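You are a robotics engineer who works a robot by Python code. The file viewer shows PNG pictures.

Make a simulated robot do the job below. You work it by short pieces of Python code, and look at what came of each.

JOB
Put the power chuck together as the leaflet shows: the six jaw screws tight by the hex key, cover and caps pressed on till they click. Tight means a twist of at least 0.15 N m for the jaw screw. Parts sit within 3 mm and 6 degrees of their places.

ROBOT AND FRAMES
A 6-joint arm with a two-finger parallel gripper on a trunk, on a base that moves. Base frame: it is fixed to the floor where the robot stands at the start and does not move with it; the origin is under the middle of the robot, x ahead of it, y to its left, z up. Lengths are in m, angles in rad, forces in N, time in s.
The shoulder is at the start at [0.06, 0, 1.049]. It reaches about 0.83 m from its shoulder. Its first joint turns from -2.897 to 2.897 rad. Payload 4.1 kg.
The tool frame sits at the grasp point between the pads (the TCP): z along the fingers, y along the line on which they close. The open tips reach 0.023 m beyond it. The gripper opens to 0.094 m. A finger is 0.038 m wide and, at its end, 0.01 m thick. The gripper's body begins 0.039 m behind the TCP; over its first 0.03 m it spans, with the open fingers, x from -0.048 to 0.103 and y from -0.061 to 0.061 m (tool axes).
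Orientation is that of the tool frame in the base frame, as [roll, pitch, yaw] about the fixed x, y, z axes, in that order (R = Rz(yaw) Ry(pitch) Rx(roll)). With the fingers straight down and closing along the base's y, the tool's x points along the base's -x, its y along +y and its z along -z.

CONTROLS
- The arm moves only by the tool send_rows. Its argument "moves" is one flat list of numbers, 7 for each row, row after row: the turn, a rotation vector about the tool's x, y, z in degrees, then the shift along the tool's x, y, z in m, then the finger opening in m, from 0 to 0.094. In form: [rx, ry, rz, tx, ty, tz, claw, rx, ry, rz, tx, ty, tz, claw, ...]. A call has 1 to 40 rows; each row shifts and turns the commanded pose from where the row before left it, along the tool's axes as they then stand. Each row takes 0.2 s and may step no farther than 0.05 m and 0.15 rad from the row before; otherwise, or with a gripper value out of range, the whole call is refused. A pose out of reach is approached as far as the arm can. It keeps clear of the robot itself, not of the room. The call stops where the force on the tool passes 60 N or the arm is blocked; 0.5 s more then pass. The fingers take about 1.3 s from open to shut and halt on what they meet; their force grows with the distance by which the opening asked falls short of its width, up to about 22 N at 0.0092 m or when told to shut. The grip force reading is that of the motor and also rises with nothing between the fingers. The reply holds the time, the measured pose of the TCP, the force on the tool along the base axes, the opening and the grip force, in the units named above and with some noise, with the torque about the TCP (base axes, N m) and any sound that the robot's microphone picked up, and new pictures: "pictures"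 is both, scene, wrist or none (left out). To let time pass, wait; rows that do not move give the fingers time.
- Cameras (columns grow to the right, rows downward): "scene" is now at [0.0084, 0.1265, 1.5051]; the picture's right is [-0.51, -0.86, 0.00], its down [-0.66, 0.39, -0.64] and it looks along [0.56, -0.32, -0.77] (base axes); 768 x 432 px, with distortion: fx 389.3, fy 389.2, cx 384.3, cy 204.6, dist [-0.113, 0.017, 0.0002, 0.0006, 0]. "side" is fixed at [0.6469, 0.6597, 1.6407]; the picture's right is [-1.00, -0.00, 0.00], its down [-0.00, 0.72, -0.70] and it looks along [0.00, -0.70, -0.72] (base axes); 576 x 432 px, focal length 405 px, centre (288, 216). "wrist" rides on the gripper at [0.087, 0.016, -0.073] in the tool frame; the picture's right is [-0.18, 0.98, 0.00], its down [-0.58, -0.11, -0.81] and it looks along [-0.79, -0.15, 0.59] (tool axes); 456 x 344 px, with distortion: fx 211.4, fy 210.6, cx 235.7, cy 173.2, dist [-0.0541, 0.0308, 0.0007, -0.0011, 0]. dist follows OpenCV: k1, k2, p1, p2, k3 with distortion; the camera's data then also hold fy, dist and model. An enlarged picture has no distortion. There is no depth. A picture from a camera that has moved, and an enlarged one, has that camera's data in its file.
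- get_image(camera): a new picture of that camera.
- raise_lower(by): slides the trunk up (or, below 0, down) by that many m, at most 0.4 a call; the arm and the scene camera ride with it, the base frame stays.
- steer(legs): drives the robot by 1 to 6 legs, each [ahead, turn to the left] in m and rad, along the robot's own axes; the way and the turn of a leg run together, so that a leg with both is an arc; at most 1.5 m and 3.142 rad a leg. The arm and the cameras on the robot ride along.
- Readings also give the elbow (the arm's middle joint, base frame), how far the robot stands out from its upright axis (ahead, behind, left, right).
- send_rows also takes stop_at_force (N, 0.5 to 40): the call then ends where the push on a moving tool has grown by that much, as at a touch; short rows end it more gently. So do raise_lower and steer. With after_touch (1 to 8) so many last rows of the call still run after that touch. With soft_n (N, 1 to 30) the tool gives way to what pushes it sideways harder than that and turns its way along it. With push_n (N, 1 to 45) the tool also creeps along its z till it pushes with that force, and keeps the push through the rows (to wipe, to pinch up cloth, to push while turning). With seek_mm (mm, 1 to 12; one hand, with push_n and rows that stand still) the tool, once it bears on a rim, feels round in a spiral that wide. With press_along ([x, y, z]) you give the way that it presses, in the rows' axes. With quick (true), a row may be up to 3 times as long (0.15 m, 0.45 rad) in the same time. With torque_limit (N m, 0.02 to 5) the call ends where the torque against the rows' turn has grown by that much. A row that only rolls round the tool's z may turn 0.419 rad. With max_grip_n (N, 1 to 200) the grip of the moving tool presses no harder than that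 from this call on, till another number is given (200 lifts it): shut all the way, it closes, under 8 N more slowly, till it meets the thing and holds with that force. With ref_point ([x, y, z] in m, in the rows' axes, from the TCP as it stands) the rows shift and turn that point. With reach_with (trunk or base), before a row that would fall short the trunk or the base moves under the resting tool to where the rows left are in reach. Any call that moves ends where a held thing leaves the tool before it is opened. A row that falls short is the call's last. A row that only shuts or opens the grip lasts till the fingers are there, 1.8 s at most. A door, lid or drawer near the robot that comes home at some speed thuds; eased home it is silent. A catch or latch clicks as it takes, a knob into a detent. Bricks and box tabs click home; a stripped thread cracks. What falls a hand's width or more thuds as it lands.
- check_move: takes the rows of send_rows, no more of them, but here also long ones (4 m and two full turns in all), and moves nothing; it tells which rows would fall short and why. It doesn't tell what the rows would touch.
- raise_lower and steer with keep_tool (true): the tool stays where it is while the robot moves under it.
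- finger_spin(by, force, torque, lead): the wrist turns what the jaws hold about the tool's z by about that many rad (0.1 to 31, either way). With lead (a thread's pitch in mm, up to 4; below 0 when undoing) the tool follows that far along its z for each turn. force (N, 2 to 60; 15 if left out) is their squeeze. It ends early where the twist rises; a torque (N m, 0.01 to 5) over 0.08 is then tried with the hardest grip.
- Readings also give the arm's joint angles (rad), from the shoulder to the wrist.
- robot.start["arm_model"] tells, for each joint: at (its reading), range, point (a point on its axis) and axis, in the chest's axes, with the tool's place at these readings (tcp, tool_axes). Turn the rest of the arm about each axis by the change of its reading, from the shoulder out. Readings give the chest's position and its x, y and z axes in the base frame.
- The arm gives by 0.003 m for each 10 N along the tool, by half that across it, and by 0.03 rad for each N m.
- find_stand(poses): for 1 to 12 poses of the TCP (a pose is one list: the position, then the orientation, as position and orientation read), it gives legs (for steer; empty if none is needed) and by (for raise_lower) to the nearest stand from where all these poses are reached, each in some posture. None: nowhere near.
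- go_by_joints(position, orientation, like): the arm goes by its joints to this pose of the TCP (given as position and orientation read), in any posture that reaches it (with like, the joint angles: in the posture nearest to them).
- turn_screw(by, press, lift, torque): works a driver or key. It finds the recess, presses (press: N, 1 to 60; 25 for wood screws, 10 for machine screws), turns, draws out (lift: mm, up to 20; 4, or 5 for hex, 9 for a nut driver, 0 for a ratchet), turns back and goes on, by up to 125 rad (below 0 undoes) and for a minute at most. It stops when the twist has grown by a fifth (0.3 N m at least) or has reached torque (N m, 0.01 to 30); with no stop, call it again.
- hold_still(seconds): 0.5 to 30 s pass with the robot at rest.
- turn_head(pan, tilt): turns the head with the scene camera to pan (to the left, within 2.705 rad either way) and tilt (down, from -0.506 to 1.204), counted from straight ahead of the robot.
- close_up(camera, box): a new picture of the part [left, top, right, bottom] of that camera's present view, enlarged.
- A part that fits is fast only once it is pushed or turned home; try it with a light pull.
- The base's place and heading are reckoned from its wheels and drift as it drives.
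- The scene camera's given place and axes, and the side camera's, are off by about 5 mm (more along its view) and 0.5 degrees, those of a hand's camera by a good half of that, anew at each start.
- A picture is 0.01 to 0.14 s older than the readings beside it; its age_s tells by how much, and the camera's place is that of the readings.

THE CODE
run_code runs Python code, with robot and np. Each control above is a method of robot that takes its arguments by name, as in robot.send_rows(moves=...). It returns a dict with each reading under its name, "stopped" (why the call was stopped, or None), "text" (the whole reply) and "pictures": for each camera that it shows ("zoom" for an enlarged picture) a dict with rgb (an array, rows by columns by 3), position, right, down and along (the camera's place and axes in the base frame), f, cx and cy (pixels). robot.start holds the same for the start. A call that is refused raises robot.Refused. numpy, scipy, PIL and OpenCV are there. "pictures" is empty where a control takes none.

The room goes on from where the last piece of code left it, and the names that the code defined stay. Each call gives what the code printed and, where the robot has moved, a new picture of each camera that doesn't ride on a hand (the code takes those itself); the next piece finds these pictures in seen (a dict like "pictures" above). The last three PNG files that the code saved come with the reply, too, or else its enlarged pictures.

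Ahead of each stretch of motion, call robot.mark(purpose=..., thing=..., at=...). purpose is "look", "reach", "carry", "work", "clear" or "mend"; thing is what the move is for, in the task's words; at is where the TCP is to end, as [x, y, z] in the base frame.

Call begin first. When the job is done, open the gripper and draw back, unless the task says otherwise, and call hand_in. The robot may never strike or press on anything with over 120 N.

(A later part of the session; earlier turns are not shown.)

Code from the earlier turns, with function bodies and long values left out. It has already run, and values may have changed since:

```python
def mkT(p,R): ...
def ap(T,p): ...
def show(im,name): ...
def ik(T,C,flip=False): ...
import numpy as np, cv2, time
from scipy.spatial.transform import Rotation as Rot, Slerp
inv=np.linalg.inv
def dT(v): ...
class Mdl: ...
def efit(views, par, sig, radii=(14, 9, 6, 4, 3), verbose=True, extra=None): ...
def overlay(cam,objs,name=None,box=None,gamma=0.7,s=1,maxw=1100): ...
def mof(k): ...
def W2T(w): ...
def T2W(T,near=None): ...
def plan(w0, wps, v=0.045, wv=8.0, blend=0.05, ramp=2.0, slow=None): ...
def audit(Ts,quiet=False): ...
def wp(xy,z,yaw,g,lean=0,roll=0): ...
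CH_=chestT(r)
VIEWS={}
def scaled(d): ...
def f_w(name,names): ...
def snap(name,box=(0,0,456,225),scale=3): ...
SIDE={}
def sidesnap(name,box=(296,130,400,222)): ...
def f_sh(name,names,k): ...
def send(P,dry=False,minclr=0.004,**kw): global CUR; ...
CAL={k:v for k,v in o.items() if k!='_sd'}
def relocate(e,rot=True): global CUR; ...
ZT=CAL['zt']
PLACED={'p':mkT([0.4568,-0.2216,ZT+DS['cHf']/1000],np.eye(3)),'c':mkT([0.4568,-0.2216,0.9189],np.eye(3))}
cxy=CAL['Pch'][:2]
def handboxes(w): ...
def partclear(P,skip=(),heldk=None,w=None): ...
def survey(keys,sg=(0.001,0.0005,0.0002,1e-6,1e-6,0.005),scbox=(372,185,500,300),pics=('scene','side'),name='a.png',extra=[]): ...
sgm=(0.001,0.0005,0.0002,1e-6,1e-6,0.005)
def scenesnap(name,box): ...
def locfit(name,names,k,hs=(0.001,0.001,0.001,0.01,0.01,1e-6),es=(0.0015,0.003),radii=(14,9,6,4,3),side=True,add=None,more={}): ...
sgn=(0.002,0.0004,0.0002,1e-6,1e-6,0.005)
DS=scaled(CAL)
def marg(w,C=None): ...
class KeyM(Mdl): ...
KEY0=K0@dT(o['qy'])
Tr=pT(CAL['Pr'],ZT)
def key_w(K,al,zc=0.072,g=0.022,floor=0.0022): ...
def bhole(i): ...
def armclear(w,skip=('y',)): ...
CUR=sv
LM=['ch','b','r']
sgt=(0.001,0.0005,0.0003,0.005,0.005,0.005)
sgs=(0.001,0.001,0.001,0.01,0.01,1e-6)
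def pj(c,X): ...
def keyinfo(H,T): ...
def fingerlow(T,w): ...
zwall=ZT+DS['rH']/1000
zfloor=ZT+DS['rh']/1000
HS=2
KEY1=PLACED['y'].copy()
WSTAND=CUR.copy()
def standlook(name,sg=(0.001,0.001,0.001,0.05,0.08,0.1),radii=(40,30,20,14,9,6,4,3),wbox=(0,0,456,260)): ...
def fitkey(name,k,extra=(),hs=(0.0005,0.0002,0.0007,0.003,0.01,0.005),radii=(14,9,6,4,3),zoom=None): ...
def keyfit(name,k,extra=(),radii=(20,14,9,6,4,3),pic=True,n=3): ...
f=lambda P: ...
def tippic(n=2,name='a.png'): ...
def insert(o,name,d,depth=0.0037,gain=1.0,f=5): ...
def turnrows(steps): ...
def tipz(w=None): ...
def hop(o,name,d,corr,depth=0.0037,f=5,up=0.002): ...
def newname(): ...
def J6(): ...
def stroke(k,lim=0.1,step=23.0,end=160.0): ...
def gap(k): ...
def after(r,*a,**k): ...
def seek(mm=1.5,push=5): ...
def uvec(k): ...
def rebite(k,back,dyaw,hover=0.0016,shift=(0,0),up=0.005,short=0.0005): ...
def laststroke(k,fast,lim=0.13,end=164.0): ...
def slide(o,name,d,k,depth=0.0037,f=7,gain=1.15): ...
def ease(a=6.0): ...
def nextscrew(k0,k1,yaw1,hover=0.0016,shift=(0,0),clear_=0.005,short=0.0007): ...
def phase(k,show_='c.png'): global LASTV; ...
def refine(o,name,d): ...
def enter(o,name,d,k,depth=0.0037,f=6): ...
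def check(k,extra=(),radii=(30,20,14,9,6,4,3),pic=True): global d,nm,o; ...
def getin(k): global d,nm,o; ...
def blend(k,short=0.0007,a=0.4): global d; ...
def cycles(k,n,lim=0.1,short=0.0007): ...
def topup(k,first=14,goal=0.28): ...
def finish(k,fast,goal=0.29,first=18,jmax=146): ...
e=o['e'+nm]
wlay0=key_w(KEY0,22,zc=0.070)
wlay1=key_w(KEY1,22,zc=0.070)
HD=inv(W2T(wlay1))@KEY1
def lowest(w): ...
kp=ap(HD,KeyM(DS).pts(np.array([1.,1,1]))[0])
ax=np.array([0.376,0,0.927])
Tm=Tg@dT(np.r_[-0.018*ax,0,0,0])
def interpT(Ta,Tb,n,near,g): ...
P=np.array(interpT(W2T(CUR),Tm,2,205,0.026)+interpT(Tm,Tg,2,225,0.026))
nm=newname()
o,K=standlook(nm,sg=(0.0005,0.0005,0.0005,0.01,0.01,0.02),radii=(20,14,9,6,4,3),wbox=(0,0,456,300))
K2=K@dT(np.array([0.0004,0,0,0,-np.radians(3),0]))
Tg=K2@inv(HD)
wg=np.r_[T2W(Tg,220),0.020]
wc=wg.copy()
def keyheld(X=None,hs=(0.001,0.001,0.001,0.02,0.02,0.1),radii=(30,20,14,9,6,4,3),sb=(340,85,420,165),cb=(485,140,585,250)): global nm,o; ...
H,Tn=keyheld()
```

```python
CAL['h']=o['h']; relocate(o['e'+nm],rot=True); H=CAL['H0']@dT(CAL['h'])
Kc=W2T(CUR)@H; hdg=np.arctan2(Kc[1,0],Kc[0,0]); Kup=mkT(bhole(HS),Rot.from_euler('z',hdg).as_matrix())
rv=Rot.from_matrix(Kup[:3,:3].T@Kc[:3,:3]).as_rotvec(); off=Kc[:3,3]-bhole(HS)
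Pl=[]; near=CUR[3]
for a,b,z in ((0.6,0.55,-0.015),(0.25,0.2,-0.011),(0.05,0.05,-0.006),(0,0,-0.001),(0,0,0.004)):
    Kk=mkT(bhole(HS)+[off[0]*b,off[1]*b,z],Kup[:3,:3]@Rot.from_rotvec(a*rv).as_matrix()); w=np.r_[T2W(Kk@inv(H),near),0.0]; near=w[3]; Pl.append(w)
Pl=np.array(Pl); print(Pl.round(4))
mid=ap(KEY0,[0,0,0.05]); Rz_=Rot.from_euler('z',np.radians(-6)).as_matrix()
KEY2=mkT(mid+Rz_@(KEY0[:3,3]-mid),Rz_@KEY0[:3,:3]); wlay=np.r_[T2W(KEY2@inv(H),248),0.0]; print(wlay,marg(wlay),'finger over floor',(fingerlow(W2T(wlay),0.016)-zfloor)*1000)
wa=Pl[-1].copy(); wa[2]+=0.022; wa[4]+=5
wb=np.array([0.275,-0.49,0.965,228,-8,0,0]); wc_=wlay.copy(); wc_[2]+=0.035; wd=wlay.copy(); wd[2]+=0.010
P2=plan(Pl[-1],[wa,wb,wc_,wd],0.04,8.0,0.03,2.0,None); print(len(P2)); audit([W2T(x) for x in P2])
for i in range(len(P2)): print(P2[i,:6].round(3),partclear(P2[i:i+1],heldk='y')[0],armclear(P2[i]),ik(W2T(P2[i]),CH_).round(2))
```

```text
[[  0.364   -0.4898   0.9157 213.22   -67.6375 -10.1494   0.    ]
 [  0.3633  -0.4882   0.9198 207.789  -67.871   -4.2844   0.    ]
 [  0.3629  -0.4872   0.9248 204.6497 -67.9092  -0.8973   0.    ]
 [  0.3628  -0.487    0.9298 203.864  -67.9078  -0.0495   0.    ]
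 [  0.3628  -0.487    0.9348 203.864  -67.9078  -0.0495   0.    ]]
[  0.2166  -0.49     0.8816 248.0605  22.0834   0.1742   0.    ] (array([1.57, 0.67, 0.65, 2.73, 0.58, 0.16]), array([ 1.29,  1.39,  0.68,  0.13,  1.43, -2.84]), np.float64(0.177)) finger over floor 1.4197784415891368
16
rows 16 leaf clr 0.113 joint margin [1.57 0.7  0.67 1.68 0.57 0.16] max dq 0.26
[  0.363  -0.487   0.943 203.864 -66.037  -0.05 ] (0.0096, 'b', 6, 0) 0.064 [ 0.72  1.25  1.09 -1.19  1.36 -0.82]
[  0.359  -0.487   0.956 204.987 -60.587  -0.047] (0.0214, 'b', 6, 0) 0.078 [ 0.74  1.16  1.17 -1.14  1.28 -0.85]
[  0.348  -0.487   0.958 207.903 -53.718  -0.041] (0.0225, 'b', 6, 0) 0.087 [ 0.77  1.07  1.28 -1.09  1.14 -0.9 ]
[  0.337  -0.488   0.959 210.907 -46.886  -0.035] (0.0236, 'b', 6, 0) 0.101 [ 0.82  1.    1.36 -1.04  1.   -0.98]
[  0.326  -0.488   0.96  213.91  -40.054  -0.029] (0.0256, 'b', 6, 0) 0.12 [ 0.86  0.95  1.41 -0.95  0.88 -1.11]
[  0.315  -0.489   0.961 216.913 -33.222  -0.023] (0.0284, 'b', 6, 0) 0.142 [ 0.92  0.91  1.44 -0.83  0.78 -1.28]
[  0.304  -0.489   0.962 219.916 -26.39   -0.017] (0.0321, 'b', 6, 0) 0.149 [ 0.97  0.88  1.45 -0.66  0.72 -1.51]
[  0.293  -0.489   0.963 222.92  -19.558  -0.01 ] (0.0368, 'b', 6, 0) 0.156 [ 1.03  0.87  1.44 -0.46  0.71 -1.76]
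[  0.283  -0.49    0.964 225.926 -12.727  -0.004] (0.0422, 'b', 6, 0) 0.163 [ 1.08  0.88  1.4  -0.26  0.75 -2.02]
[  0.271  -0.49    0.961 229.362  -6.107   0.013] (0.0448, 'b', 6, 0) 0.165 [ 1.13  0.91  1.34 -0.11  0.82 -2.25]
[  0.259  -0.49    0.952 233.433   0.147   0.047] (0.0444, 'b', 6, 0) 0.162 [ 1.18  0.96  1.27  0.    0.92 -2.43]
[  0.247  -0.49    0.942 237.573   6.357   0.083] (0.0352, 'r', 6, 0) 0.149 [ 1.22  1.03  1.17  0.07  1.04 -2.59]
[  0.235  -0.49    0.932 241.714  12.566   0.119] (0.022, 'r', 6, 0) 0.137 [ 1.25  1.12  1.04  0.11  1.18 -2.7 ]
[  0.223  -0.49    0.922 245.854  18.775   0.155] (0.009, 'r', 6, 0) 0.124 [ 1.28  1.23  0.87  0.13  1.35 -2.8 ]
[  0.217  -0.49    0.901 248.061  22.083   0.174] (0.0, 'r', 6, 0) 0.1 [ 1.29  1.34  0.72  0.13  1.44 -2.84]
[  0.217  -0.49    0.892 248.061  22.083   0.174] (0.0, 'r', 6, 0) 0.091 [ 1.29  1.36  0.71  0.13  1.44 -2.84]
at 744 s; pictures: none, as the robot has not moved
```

```python
robot.mark(purpose='carry',thing='hex key',at=list(wlay[:3]))
r=send(Pl,stop_at_force=6); print(r['stopped'])
if not r['stopped'] and r['gripper_width']>0.005:
    r=send(P2)
    H,Tn=keyheld(hs=(0.001,0.001,0.001,0.03,0.03,0.15),sb=(370,95,440,160),cb=(515,180,605,265))
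```

```text
t 745.0 tcp [  0.3656  -0.4875   0.936  203.3758 -67.8198   0.8278] err mm [ 2.9 -0.6  1.1] deg [ 0.43 -0.09  0.18] F [0.9, 0.0, 0.1] M [0.0, -0.02, 0.0] w 0.006 22.0 cz 1.157  
None
rows 16 leaf clr 0.113 joint margin [1.57 0.7  0.67 1.68 0.57 0.16] max dq 0.26
t 748.6 tcp [  0.2174  -0.4919   0.8923 248.5378  22.0693   0.3991] err mm [ 0.8 -1.9  0.7] deg [ 0.05  0.01 -0.44] F [0.3, 1.1, -0.7] M [0.01, -0.01, 0.01] w 0.006 21.6 cz 1.157  
fit: ['241/286 med0.35', '366/382 med0.32', '131/131 med0.14']
e mm [ 2.5  0.3 -0. ] deg [-0.02  0.09 -0.29] sd [0.09 0.07 0.2 ] h mm [0.1 1.1 0.6] deg [ 0.1  -0.31  0.06] sd [0.21 0.44 0.24]
in hand: tip [-49.8  -0.1  38.9] axis [ 0.927  0.005 -0.374] short [ 0.006 -1.    -0.   ]
  world: tip-hole [-108.4   58.4    3.7] axis [-0.375 -0.927 -0.   ]
  in pads from [43. 74.] [[-9.9, 0.2, 22.8], [18.8, 0.3, 11.2]]
at 749 s; pictures: scene, side, a.png, b.png, c.png
```

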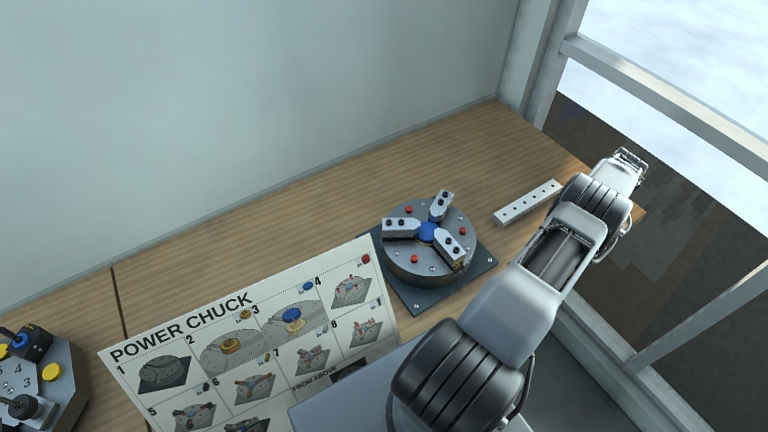

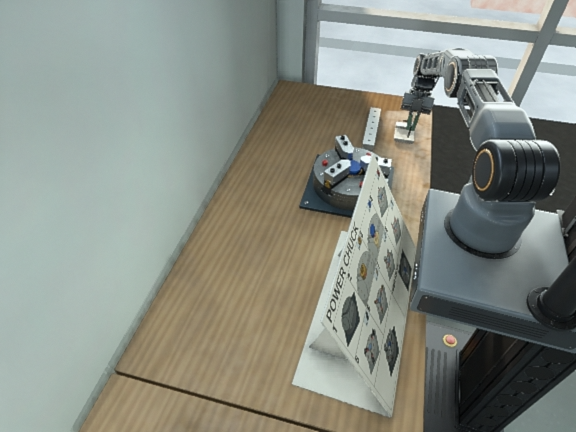

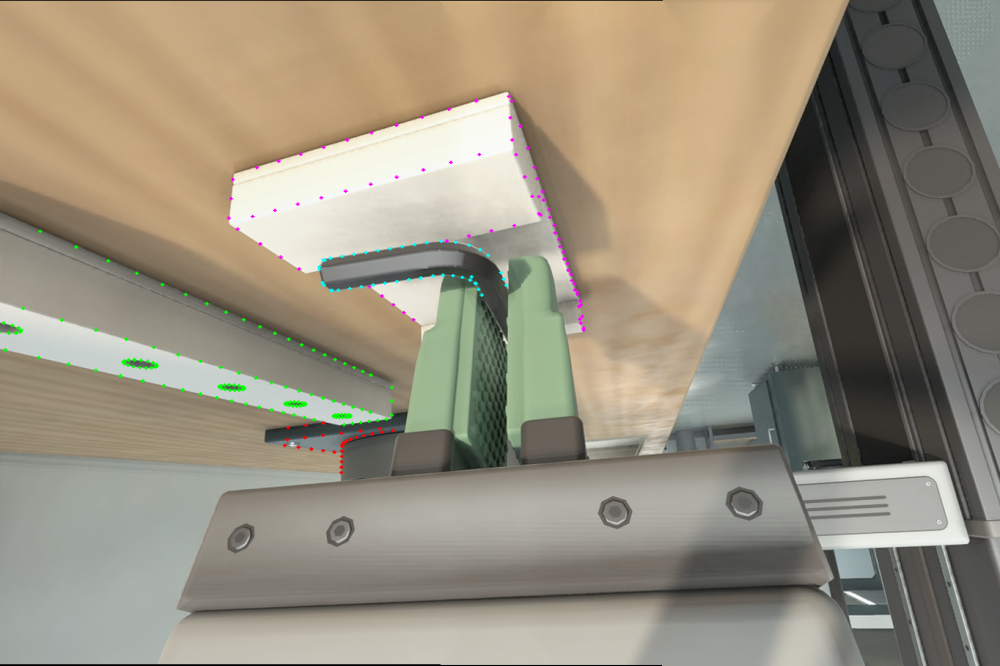

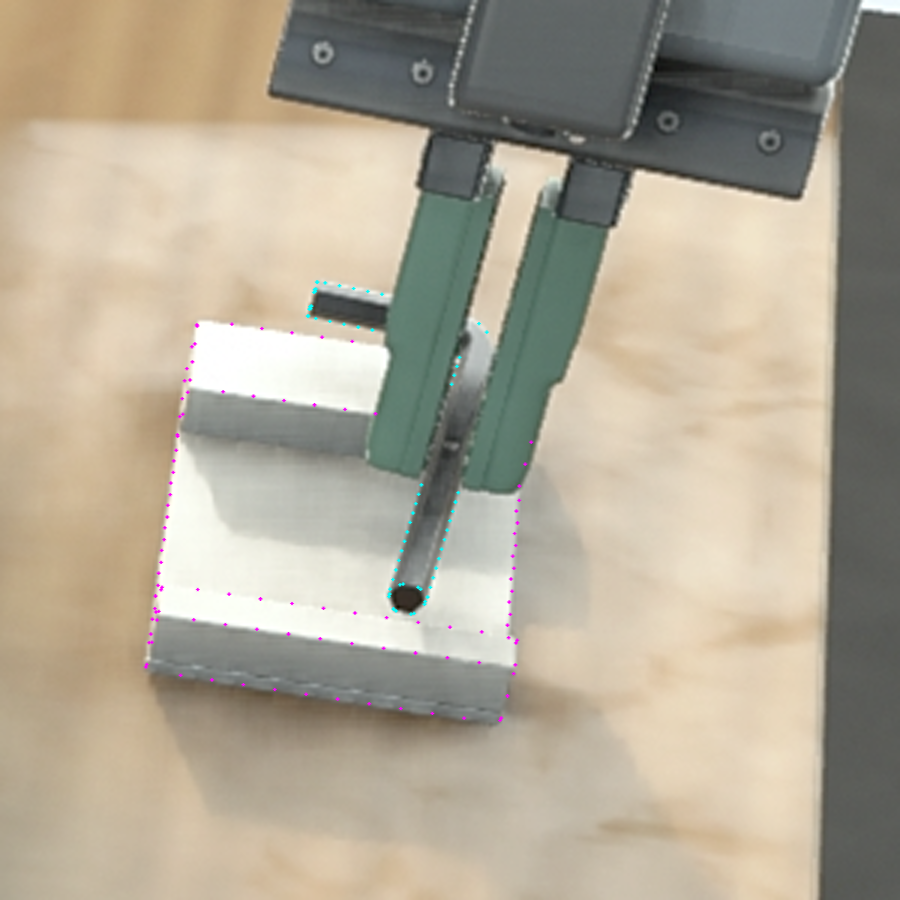

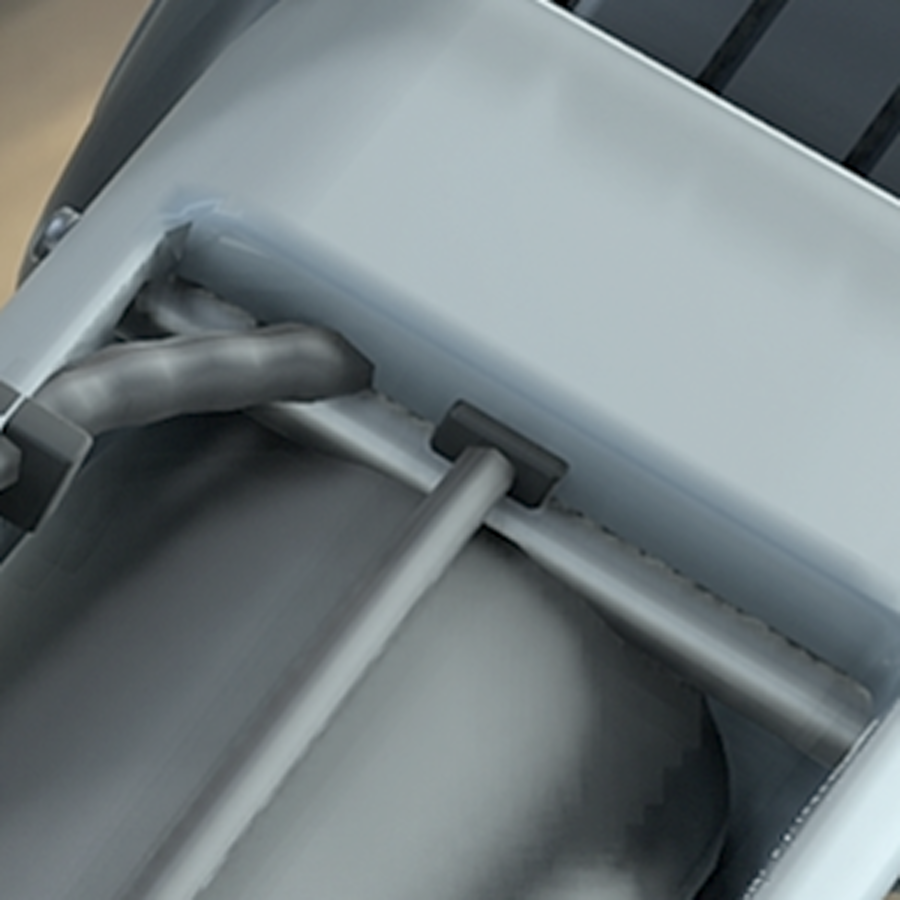

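```python
CAL['h']=o['h']; relocate(o['e'+nm],rot=True); H=CAL['H0']@dT(CAL['h'])
Kc=W2T(CUR)@H; dlt=ap(KEY2,[0,0,0.05])-ap(Kc,[0,0,0.05]); print((dlt*1000).round(2),'ends',[(ap(Kc,p)[2]-zwall-0.0029).round(4) for p in ([0,0,0.005],[0,0,0.08],[0.03,0,0.091])])
wl=CUR.copy(); wl[:3]+=dlt; wl[2]+=0.0003
wo=wl.copy(); wo[6]=0.018; print(partclear(wo[None]),(fingerlow(W2T(wl),0.018)-zfloor)*1000)
F=ap(inv(Tr)@W2T(wl),[[0.019,y,z] for y in (-0.0195,0.0195) for z in (0.023,0.012)]); print((F*1000).round(1),DS['rL']/2-DS['ra'])
w1=wl.copy(); w1[2]+=0.004; w2=wl.copy(); w2[2]+=0.0015
r=send(np.array([w1,w2,wl]),stop_at_force=3); print(r['stopped'])
H,Tn=keyheld(hs=(0.0005,0.0005,0.0005,0.02,0.02,0.1),sb=(370,95,440,160),cb=(515,180,605,265),radii=(14,9,6,4,3))
Kc=Tn@H; print('ends',[(ap(Kc,p)[2]-zwall-0.0029).round(4) for p in ([0,0,0.005],[0,0,0.08],[0.03,0,0.091])])
```

```text
[ 1.5   2.51 -9.43] ends [np.float64(0.0097), np.float64(0.0097), np.float64(0.0098)]
((0.0024, 'r', 2, 0), 0.475) 1.3663052956858213
[[  2.9 -16.2   4.9]
 [  2.5 -20.3  15.1]
 [-35.9 -12.2   4.7]
 [-36.3 -16.3  14.9]] 26.248414226243945
t 749.5 tcp [  0.2193  -0.489    0.8836 248.4663  22.0891   0.4366] err mm [2.4 0.5 2. ] deg [ 0.13 -0.1  -0.09] F [0.2, -0.8, 1.0] M [0.07, 0.0, 0.0] w 0.006 21.6 cz 1.1571  
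None
fit: ['237/278 med0.35', '357/374 med0.36', '130/130 med0.16']
e mm [-0.5  0.1  0. ] deg [0.04 0.08 0.02] sd [0.09 0.06 0.19] h mm [0.1 0.9 0.5] deg [ 0.06 -0.29  0.24] sd [0.2  0.35 0.21]
in hand: tip [-49.8  -0.1  39.1] axis [ 0.927  0.005 -0.375] short [ 0.004 -1.    -0.003]
  world: tip-hole [-106.7   61.5   -5.5] axis [-0.376 -0.927  0.002]
  in pads from [44. 74.] [[-9.0, 0.1, 22.6], [18.8, 0.3, 11.4]]
ends [np.float64(0.0005), np.float64(0.0006), np.float64(0.0008)]
at 750 s; pictures: scene, side, a.png, b.png, c.png
```

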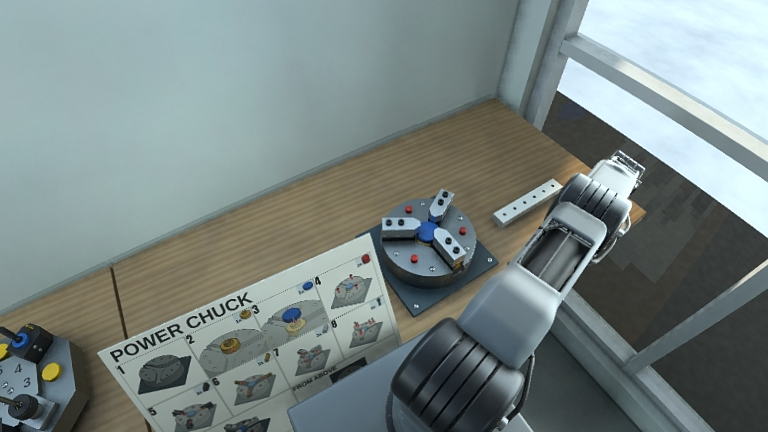

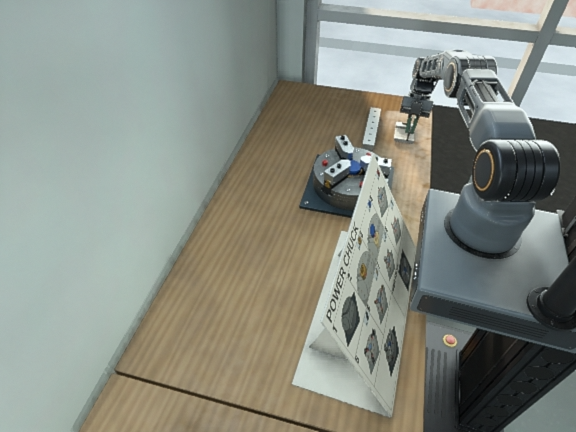

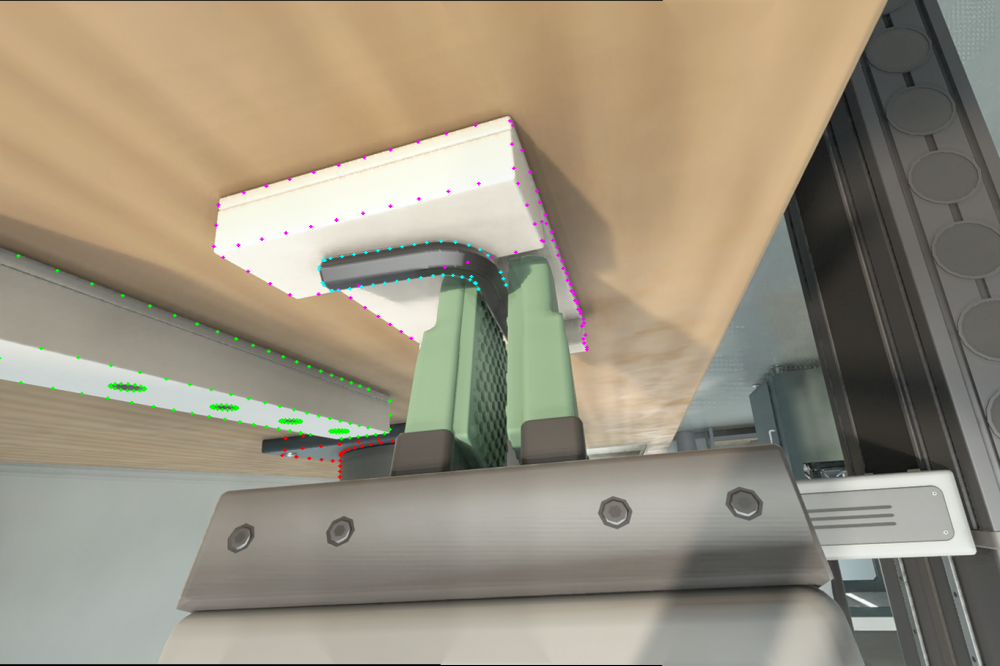

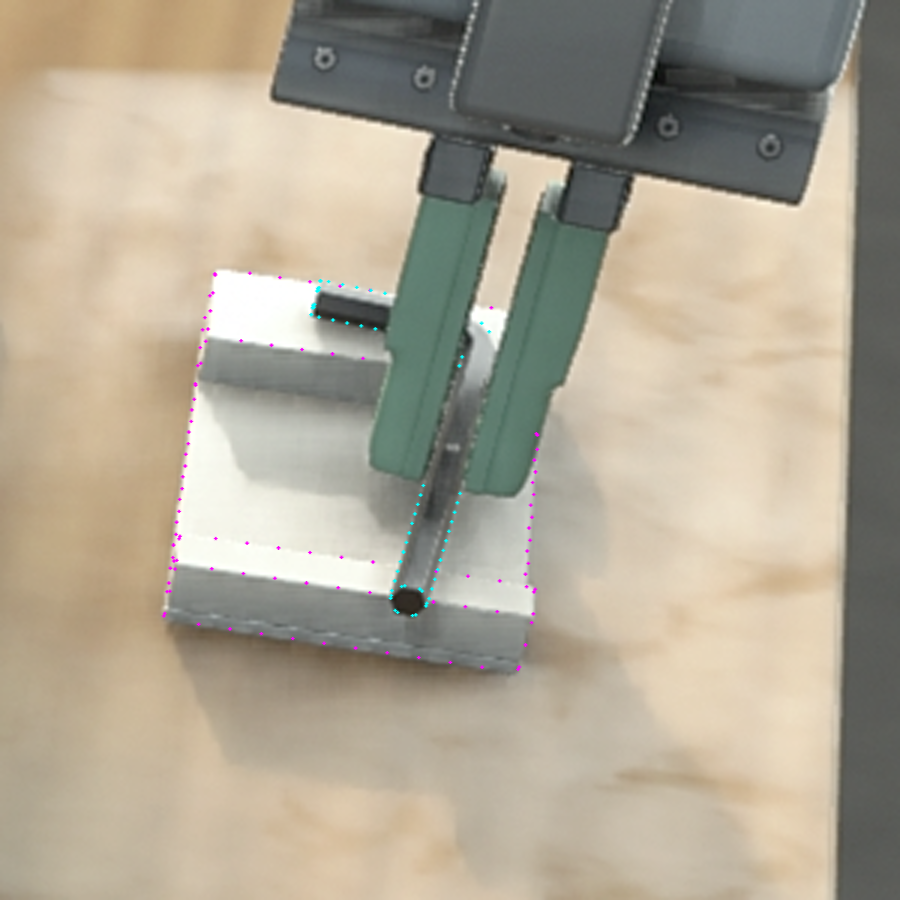

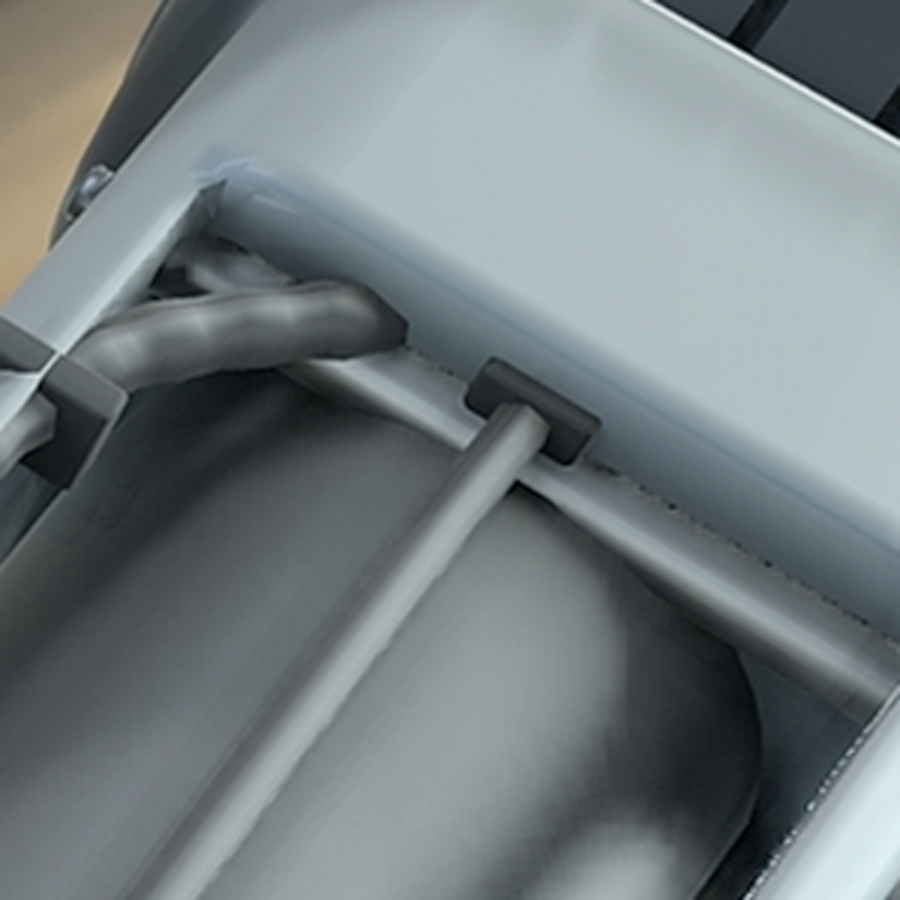

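```python
CAL['h']=o['h']; relocate(o['e'+nm],rot=True); KEYF=Tn@H
bak={k:v.copy() for k,v in PLACED.items()}
keys=['tA','tB','tC','mA','mB','mC','sw0','sw1','sw2','sw3','sw4','sw5','k1','k2','k3','c']
sg={k:(sgt if k[0]=='t' else sgm if k[0]=='m' else (0.0005,0.0005,0.0005,1e-6,1e-6,1e-6)) for k in keys}
print(sgt,sgm,sgs,sgn)
oo=survey(keys,sg,scbox=(372,175,500,300))
print({k:round(gap(k),2) for k in keys if k[:2]=='sw'})
```

```text
(0.001, 0.0005, 0.0003, 0.005, 0.005, 0.005) (0.001, 0.0005, 0.0002, 1e-06, 1e-06, 0.005) (0.001, 0.001, 0.001, 0.01, 0.01, 1e-06) (0.002, 0.0004, 0.0002, 1e-06, 1e-06, 0.005)
fit: ['1116/1180 med0.27', '878/932 med0.38']
tA dq [ 0.01  0.01 -0.02] [ 0.02 -0.15 -0.13] r 101.8 z 40.1
tB dq [-0.04  0.26  0.02] [ 0.1  -0.06 -0.01] r 100.6 z 40.3
tC dq [ 0.02  0.13 -0.18] [-0.07 -0.07 -0.1 ] r 100.7 z 40.4
mA dq [ 0.14  0.35 -0.05] [-0.    0.   -0.09] r 101.1 z 0.1
mB dq [-0.11  0.38 -0.  ] [-0.  0. -0.] r 102.3 z 0.1
mC dq [ 0.19 -0.36  0.01] [ 0.   -0.   -0.19] r 99.8 z 0.0
sw0 dq [ 0.1  -0.04 -0.02] [0. 0. 0.] r 59.1 z 67.4
sw1 dq [ 0.16 -0.    0.13] [ 0.  0. -0.] r 85.2 z 67.5
sw2 dq [0.05 0.08 0.07] [0. 0. 0.] r 61.9 z 67.4
sw3 dq [0.04 0.12 0.1 ] [ 0.  0. -0.] r 87.9 z 67.4
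sw4 dq [ 0.2  -0.06 -0.1 ] [ 0.  0. -0.] r 60.0 z 67.2
sw5 dq [0.03 0.06 0.09] [0. 0. 0.] r 86.2 z 67.6
k1 dq [-0.06 -0.13 -0.24] [0. 0. 0.] r 76.1 z 24.5
k2 dq [0.03 0.01 0.02] [ 0.  0. -0.] r 76.1 z 24.4
k3 dq [ 0.13 -0.02 -0.14] [0. 0. 0.] r 76.0 z 24.5
c dq [ 0.05 -0.04 -0.03] [-0. -0.  0.] r 1.5 z 24.5
{'sw0': np.float64(0.16), 'sw1': np.float64(0.11), 'sw2': np.float64(0.09), 'sw3': np.float64(0.19), 'sw4': np.float64(-0.06), 'sw5': np.float64(0.32)}
at 750 s; pictures: a.png, b.png
```

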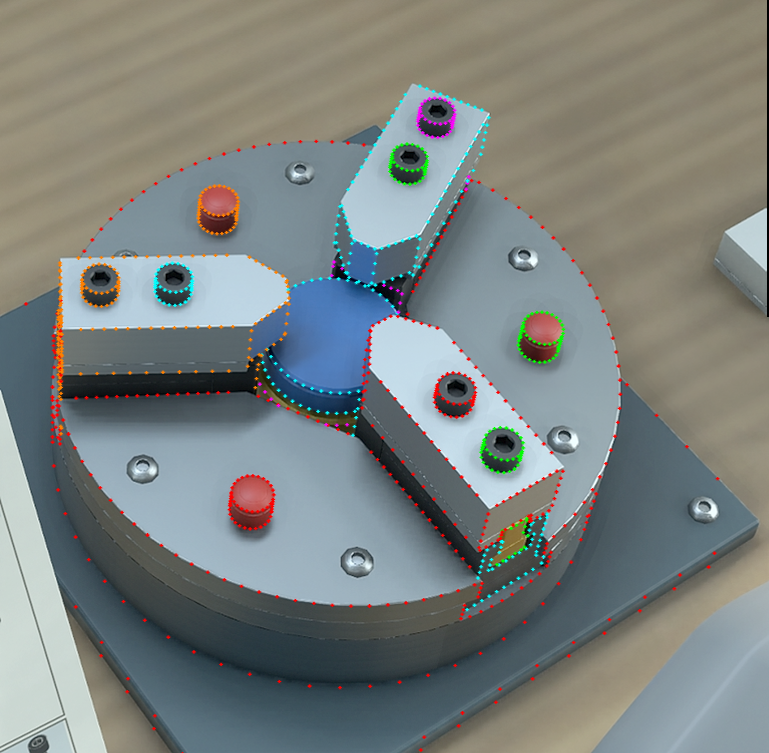

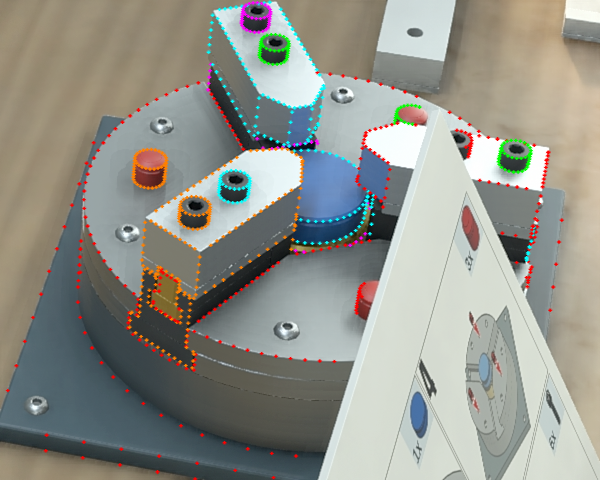

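```python
PLACED['y']=KEYF.copy(); PLACED['y'][2,3]=zwall+0.0031
def slotdir(t):
    v=np.r_[PLACED[t][:2,3]-cxy,0]; x=PLACED[t][:3,0]; return -x/np.linalg.norm(x)
def jawgrip(t,yaw0):
    u=slotdir(t); a=np.degrees(np.arctan2(u[1],u[0])); a+=180*np.round((yaw0-a)/180)
    c=ap(PLACED[t],[0.032,0,DS['tH']/1000]); return np.array(wp(c,c[2]+0.004,a,0.045,0))
wC=jawgrip('tC',284); wB=jawgrip('tB',164); print(wC,marg(wC),wB,marg(wB),slotdir('tC'),slotdir('tB'))
w0=CUR.copy(); w0[6]=0.018
wu=w0.copy(); wu[2]+=0.04
wm=wC.copy(); wm[:2]=0.55*wC[:2]+0.45*w0[:2]; wm[2]=1.01; wm[3]=270; wm[4]=8; wm[6]=0.035
wa=wC.copy(); wa[2]+=0.045
P=plan(w0,[wu,wm,wa,wC],0.042,8.0,0.03,2.0,None); print(len(P)); audit([W2T(x) for x in P])
for i in range(len(P)): print(P[i].round(3),partclear(P[i:i+1])[0],armclear(P[i]))
```

```text
[  0.4722  -0.2879   0.9657 282.7203   0.       0.       0.045 ] (array([2.22, 1.44, 0.69, 2.86, 1.36, 0.25]), array([ 0.64,  0.62,  1.88, -0.  ,  0.64, -2.75]), np.float64(0.179)) [  0.3898  -0.2022   0.9657 162.8851   0.       0.       0.045 ] (array([2.17, 1.68, 0.24, 2.86, 1.57, 2.28]), array([ 0.69,  0.38,  2.32, -0.  ,  0.43, -0.72]), np.float64(0.116)) [ 0.2202 -0.9754  0.0037] [-0.9557  0.2943  0.0002]
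12
rows 12 leaf clr 0.179 joint margin [1.57 0.71 0.69 2.73 0.58 0.11] max dq 0.26
[  0.217  -0.489   0.892 248.343  21.905   0.3     0.018] (0.007, 'y', 2, 0) 0.092
[  0.223  -0.485   0.922 249.222  21.34    0.288   0.019] (0.0268, 'y', 2, 0) 0.122
[  0.251  -0.463   0.943 253.521  18.58    0.228   0.022] (0.0483, 'y', 2, 0) 0.146
[  0.28   -0.439   0.961 258.041  15.678   0.166   0.026] (0.0699, 'y', 2, 0) 0.164
[  0.309  -0.416   0.98  262.562  12.775   0.103   0.029] (0.0845, 'b', 4, 0) 0.178
[  0.338  -0.393   0.998 267.083   9.873   0.04    0.033] (0.093, 'ch', 4, 0) 0.172
[  0.37   -0.369   1.01  271.328   7.166   0.002   0.036] (0.0763, 'tC', 4, 0) 0.152
[  0.402  -0.343   1.01  274.979   4.869   0.      0.039] (0.0419, 'tC', 4, 0) 0.129
[  0.435  -0.317   1.01  278.598   2.592   0.      0.042] (0.0188, 'sw1', 4, 0) 0.113
[  0.467  -0.292   1.005 282.121   0.377   0.      0.045] (0.0157, 'sw1', 4, 0) 0.104
[  0.472  -0.288   0.976 282.72    0.      0.      0.045] (0.0066, 'tC', 4, 0) 0.075
[  0.472  -0.288   0.966 282.72    0.      0.      0.045] (0.0066, 'tC', 5, 0) 0.064
at 750 s; pictures: none, as the robot has not moved
```

```python
robot.mark(purpose='clear',thing='hex key',at=list(wu[:3]))
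r=send(np.array([w0]))
robot.mark(purpose='reach',thing='top jaw',at=list(wC[:3]))
r=send(P)
def jawlook(t,m,scr,hs=(0.002,0.0006,0.0003,0.003,0.003,0.01),radii=(30,20,14,9,6,4,3)):
    global nm,o
    nm=newname(); snap(nm,(0,0,456,260)); sidesnap(nm,(300,112,400,210))
    par=dict(CAL); par['e'+nm]=np.zeros(6); par['dr']=0.0; u=-PLACED[m][:3,0]
    sg={'e'+nm:[0.002]*3+[0.005]*3,'dr':0.003,'q'+t:[0.0002,0.0004,0.0002,0.002,0.002,0.008]}; par['q'+t]=np.zeros(6)
    grp=[t,m]+list(scr)
    def wrap(fn):
        def g(d):
            c,ob=fn(d); ds=scaled(d); out=[]
            for k,T in PLACED.items():
                T=T@dT(d.get('q'+k,np.zeros(6)))
                if k in grp: T=T.copy(); T[:3,3]+=u*d['dr']
                out.append((mof(k)(ds),T))
            return c,ob+out
        return g
    vs=[(VIEWS[nm][0],wrap(f_w(nm,LM))),(SIDE[nm][0],wrap(f_sh(nm,LM,None)))]
    o=efit(vs,par,sg,radii=radii); show(overlay(*vs[0][1](o),maxw=1000),'a.png'); show(overlay(*vs[1][1](o),maxw=800),'b.png')
    PLACED[t]=PLACED[t]@dT(o['q'+t])
    for k in grp: PLACED[k]=PLACED[k].copy(); PLACED[k][:3,3]+=u*o['dr']
    Tn=W2T(CUR)@dT(o['e'+nm]); J=inv(Tn)@PLACED[t]
    print('dr %.2f +- %.2f'%(o['dr']*1000,o['_sd']['dr']*1000),{k:round(float(np.linalg.norm(PLACED[k][:2,3]-cxy)*1000),1) for k in grp},'e',(o['e'+nm][:3]*1000).round(1),'jaw centre in hand',(ap(J,[0.032,0,0.027])*1000).round(1),'yaw',np.degrees(np.arctan(J[1,0]/J[0,0])).round(2))
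    return J
J=jawlook('tC','mC',('nC','sw0','sw1'))
```

```text
t 750.3 tcp [  0.2185  -0.4876   0.8827 248.4112  21.8637   0.2988] err mm [1.5 1.4 0.9] deg [-0.03  0.04 -0.06] F [0.2, -0.2, 0.4] M [-0.03, 0.02, 0.02] w 0.0179 0.1 cz 1.157  
rows 12 leaf clr 0.179 joint margin [1.57 0.71 0.69 2.73 0.58 0.11] max dq 0.26
t 753.1 tcp [  0.4763  -0.2886   0.9658 282.569    0.1604   0.1075] err mm [ 4.1 -0.7  0.1] deg [ 0.11 -0.16  0.15] F [-0.2, -0.3, -0.7] M [0.0, 0.06, 0.03] w 0.0451 0.0 cz 1.157  
fit: ['400/516 med0.58', '1044/1099 med0.34']
dr 0.01 +- 0.09 {'tC': 100.7, 'mC': 99.8, 'nC': 73.0, 'sw0': 59.1, 'sw1': 85.2} e [ 1.6 -1.4  1. ] jaw centre in hand [-1.5  1.4  3. ] yaw -0.15
at 753 s; pictures: scene, side, a.png, b.png
```

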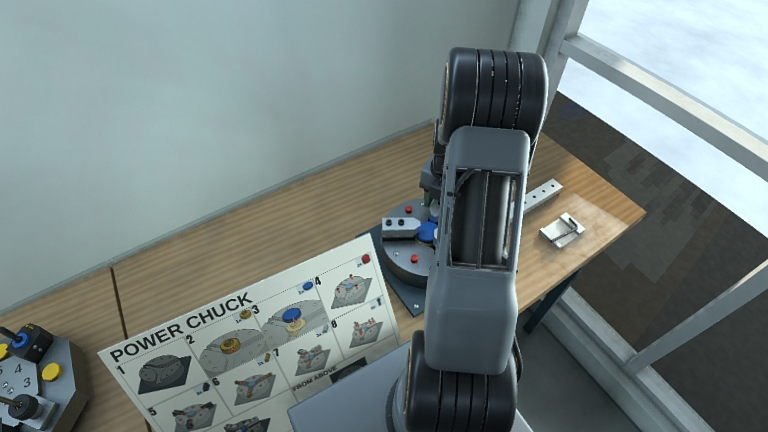

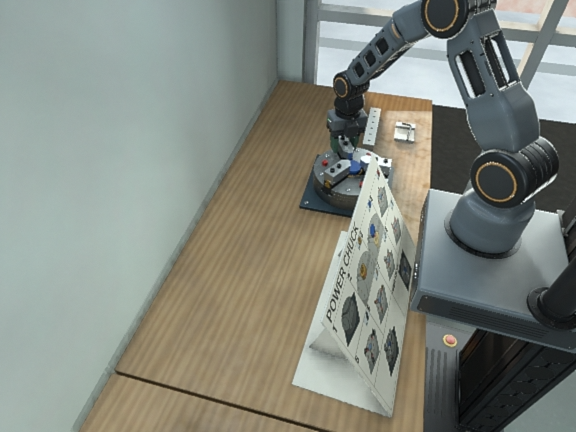

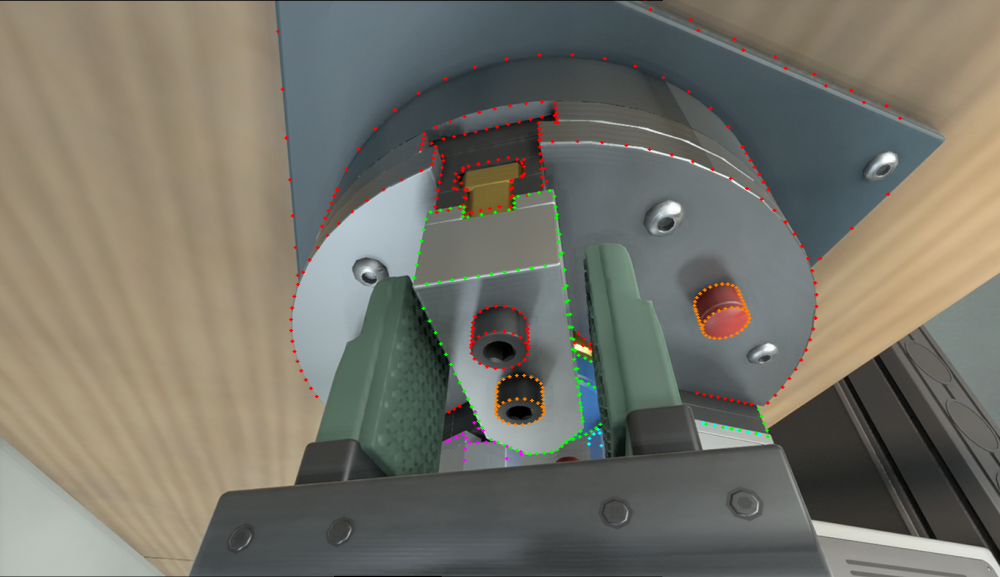

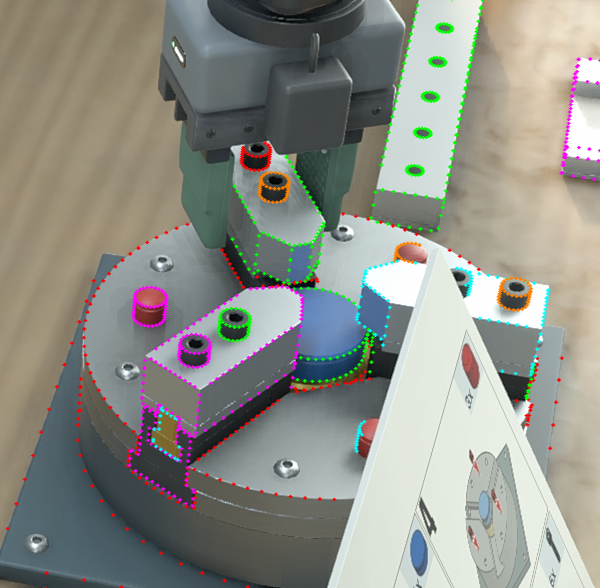

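```python
relocate(o['e'+nm],rot=False)
w=CUR.copy(); w[:3]+=W2T(CUR)[:3,1]*0.0015; w[6]=0.038
wc=w.copy(); wc[6]=0.0
r=send(np.array([w,wc,wc]),max_grip_n=15)
u=np.array([np.cos(np.radians(284)),np.sin(np.radians(284)),0])
P=[]
for s in (0.001,0.002,0.0028,0.0028): x=CUR.copy(); x[:3]+=u*s; P.append(x)
robot.mark(purpose='work',thing='top jaw',at=list(P[-1][:3]))
r=send(np.array(P),stop_at_force=20)
J=jawlook('tC','mC',('nC','sw0','sw1'))
```

```text
t 754.5 tcp [  0.4733  -0.29     0.9668 282.8452  -0.1059   0.0314] err mm [ 0.9 -0.5  2.2] deg [ 0.03  0.11 -0.12] F [0.9, -0.3, 0.0] M [-0.01, 0.0, 0.0] w 0.032 13.1 cz 1.157  
t 755.5 tcp [  0.4734  -0.2901   0.9666 282.8065  -0.0593   0.0181] err mm [0.2 2.1 2. ] deg [ 0.02  0.06 -0.09] F [-1.1, 3.2, 1.9] M [0.0, -0.04, 0.0] w 0.032 13.6 cz 1.157  
fit: ['383/492 med0.50', '1032/1091 med0.33']
dr 1.57 +- 0.09 {'tC': 102.1, 'mC': 101.4, 'nC': 74.6, 'sw0': 60.7, 'sw1': 86.7} e [-0.9 -0.  -0.9] jaw centre in hand [-2.  -0.1  3.7] yaw 0.16
at 756 s; pictures: scene, side, a.png, b.png
```

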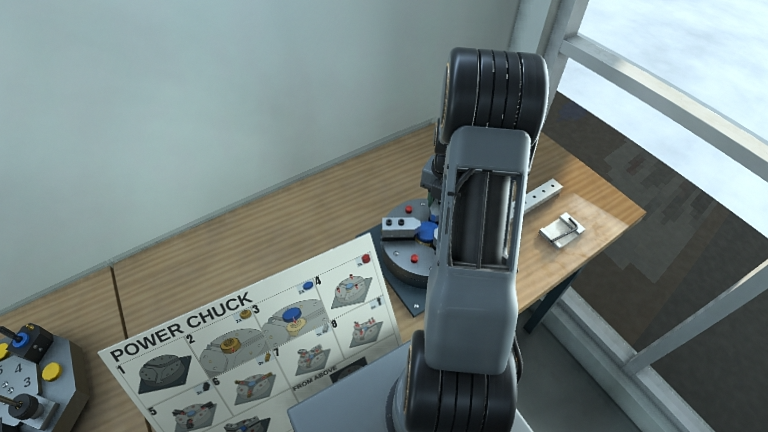

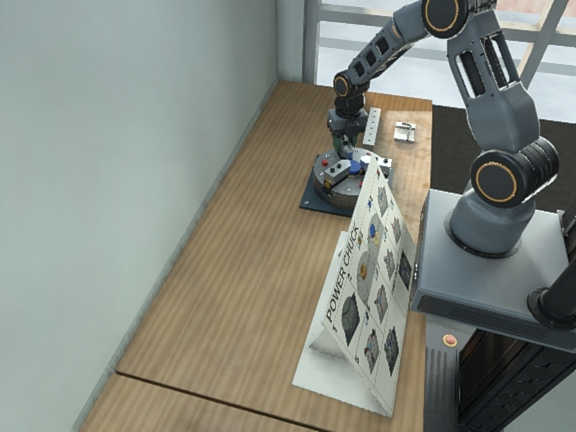

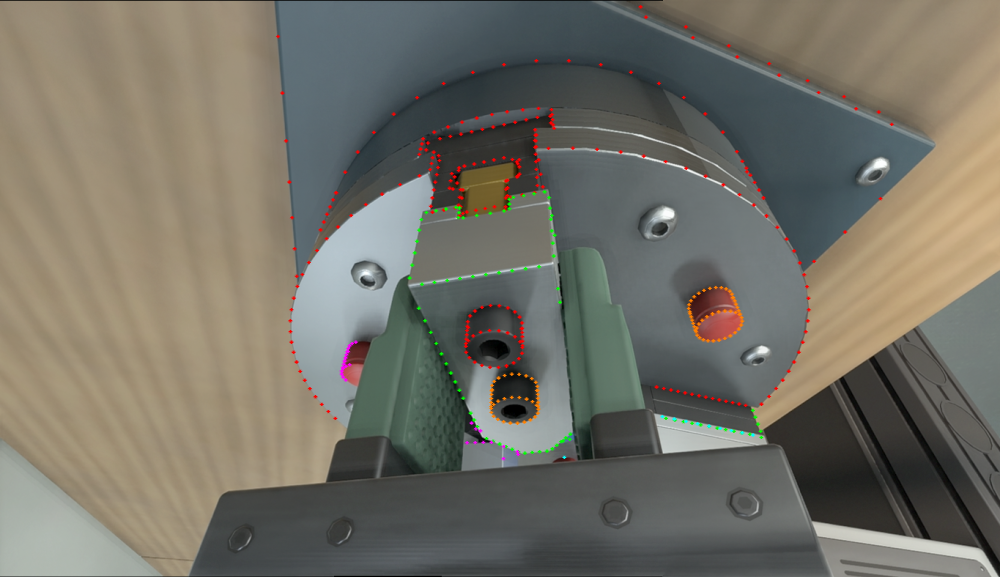

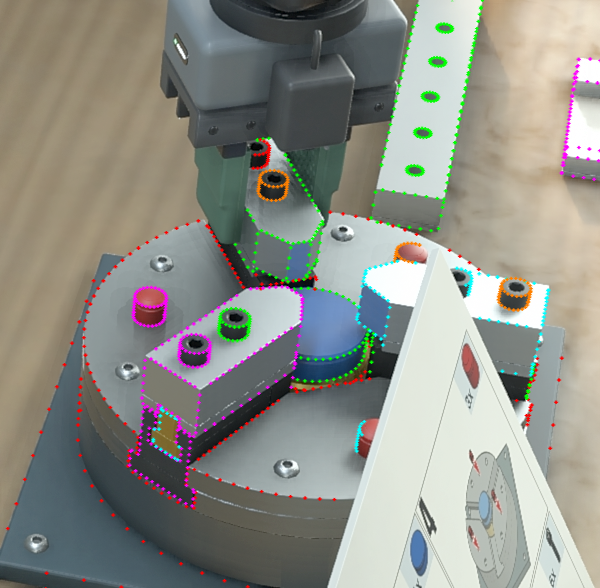

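```python
x=CUR.copy(); x[:3]+=u*0.0006; xo=x.copy(); xo[6]=0.045
r=send(np.array([x,x,xo]))
J=jawlook('tC','mC',('nC','sw0','sw1'),radii=(14,9,6,4,3))
relocate(o['e'+nm],rot=False)
wB=jawgrip('tB',164); wu=CUR.copy(); wu[2]+=0.05; wa=wB.copy(); wa[2]+=0.05; wu[3]-=0; 
P=plan(CUR,[wu,wa,wB],0.04,8.2,0.02,2.0,None); print(len(P)); audit([W2T(x) for x in P])
for i in range(len(P)): print(P[i].round(3),partclear(P[i:i+1])[0],armclear(P[i]),marg(P[i])[2])
```

```text
t 756.6 tcp [  0.4739  -0.2921   0.9669 282.6701   0.0604   0.025 ] err mm [0.7 0.7 2.3] deg [ 0.03 -0.06  0.05] F [0.3, 0.5, 0.2] M [-0.01, -0.01, 0.01] w 0.045 0.0 cz 1.157  
fit: ['427/530 med0.51', '1052/1112 med0.34']
dr 0.40 +- 0.09 {'tC': 102.5, 'mC': 101.8, 'nC': 75.0, 'sw0': 61.1, 'sw1': 87.1} e [ 0.2  0.4 -0.8] jaw centre in hand [-3.3 -0.6  3.6] yaw 0.0
19
rows 19 leaf clr 0.115 joint margin [2.17 1.45 0.24 2.86 1.25 0.24] max dq 0.14
[  0.473  -0.293   0.975 282.72    0.      0.      0.045] (0.006, 'tC', 4, 0) 0.074 0.18
[  0.473  -0.293   1.005 282.436   0.      0.      0.045] (0.0194, 'sw1', 4, 0) 0.103 0.186
[  0.467  -0.287   1.015 274.909   0.      0.      0.045] (0.0245, 'sw1', 4, 0) 0.114 0.189
[  0.462  -0.281   1.015 266.891   0.      0.      0.045] (0.023, 'sw1', 4, 0) 0.114 0.188
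[  0.456  -0.275   1.015 258.873   0.      0.      0.045] (0.023, 'sw1', 4, 0) 0.114 0.182
[  0.451  -0.269   1.015 250.855   0.      0.      0.045] (0.023, 'sw0', 4, 0) 0.115 0.171
[  0.445  -0.263   1.016 242.838   0.      0.      0.045] (0.023, 'sw0', 4, 0) 0.116 0.159
[  0.44   -0.257   1.016 234.82    0.      0.      0.045] (0.023, 'sw0', 4, 0) 0.117 0.148
[  0.434  -0.251   1.016 226.802   0.      0.      0.045] (0.0243, 'sw0', 4, 0) 0.119 0.138
[  0.429  -0.245   1.016 218.784   0.      0.      0.045] (0.0255, 'sw4', 2, 0) 0.12 0.13
[  0.423  -0.238   1.016 210.766   0.      0.      0.045] (0.0234, 'sw4', 2, 0) 0.118 0.124
[  0.417  -0.232   1.016 202.749   0.      0.      0.045] (0.0233, 'sw4', 2, 0) 0.117 0.119
[  0.412  -0.226   1.016 194.731   0.      0.      0.045] (0.0233, 'sw4', 2, 0) 0.115 0.116
[  0.406  -0.22    1.016 186.713   0.      0.      0.045] (0.0233, 'sw4', 2, 0) 0.115 0.115
[  0.401  -0.214   1.016 178.695   0.      0.      0.045] (0.0234, 'sw5', 2, 0) 0.114 0.115
[  0.395  -0.208   1.016 170.677   0.      0.      0.045] (0.0249, 'sw5', 2, 0) 0.114 0.116
[  0.39   -0.202   1.005 163.163   0.      0.      0.045] (0.02, 'sw4', 4, 0) 0.103 0.115
[  0.39   -0.202   0.975 162.885   0.      0.      0.045] (0.0066, 'tB', 4, 0) 0.074 0.116
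[  0.39   -0.202   0.966 162.885   0.      0.      0.045] (0.0066, 'tB', 5, 0) 0.064 0.116
at 757 s; pictures: scene, side, a.png, b.png
```

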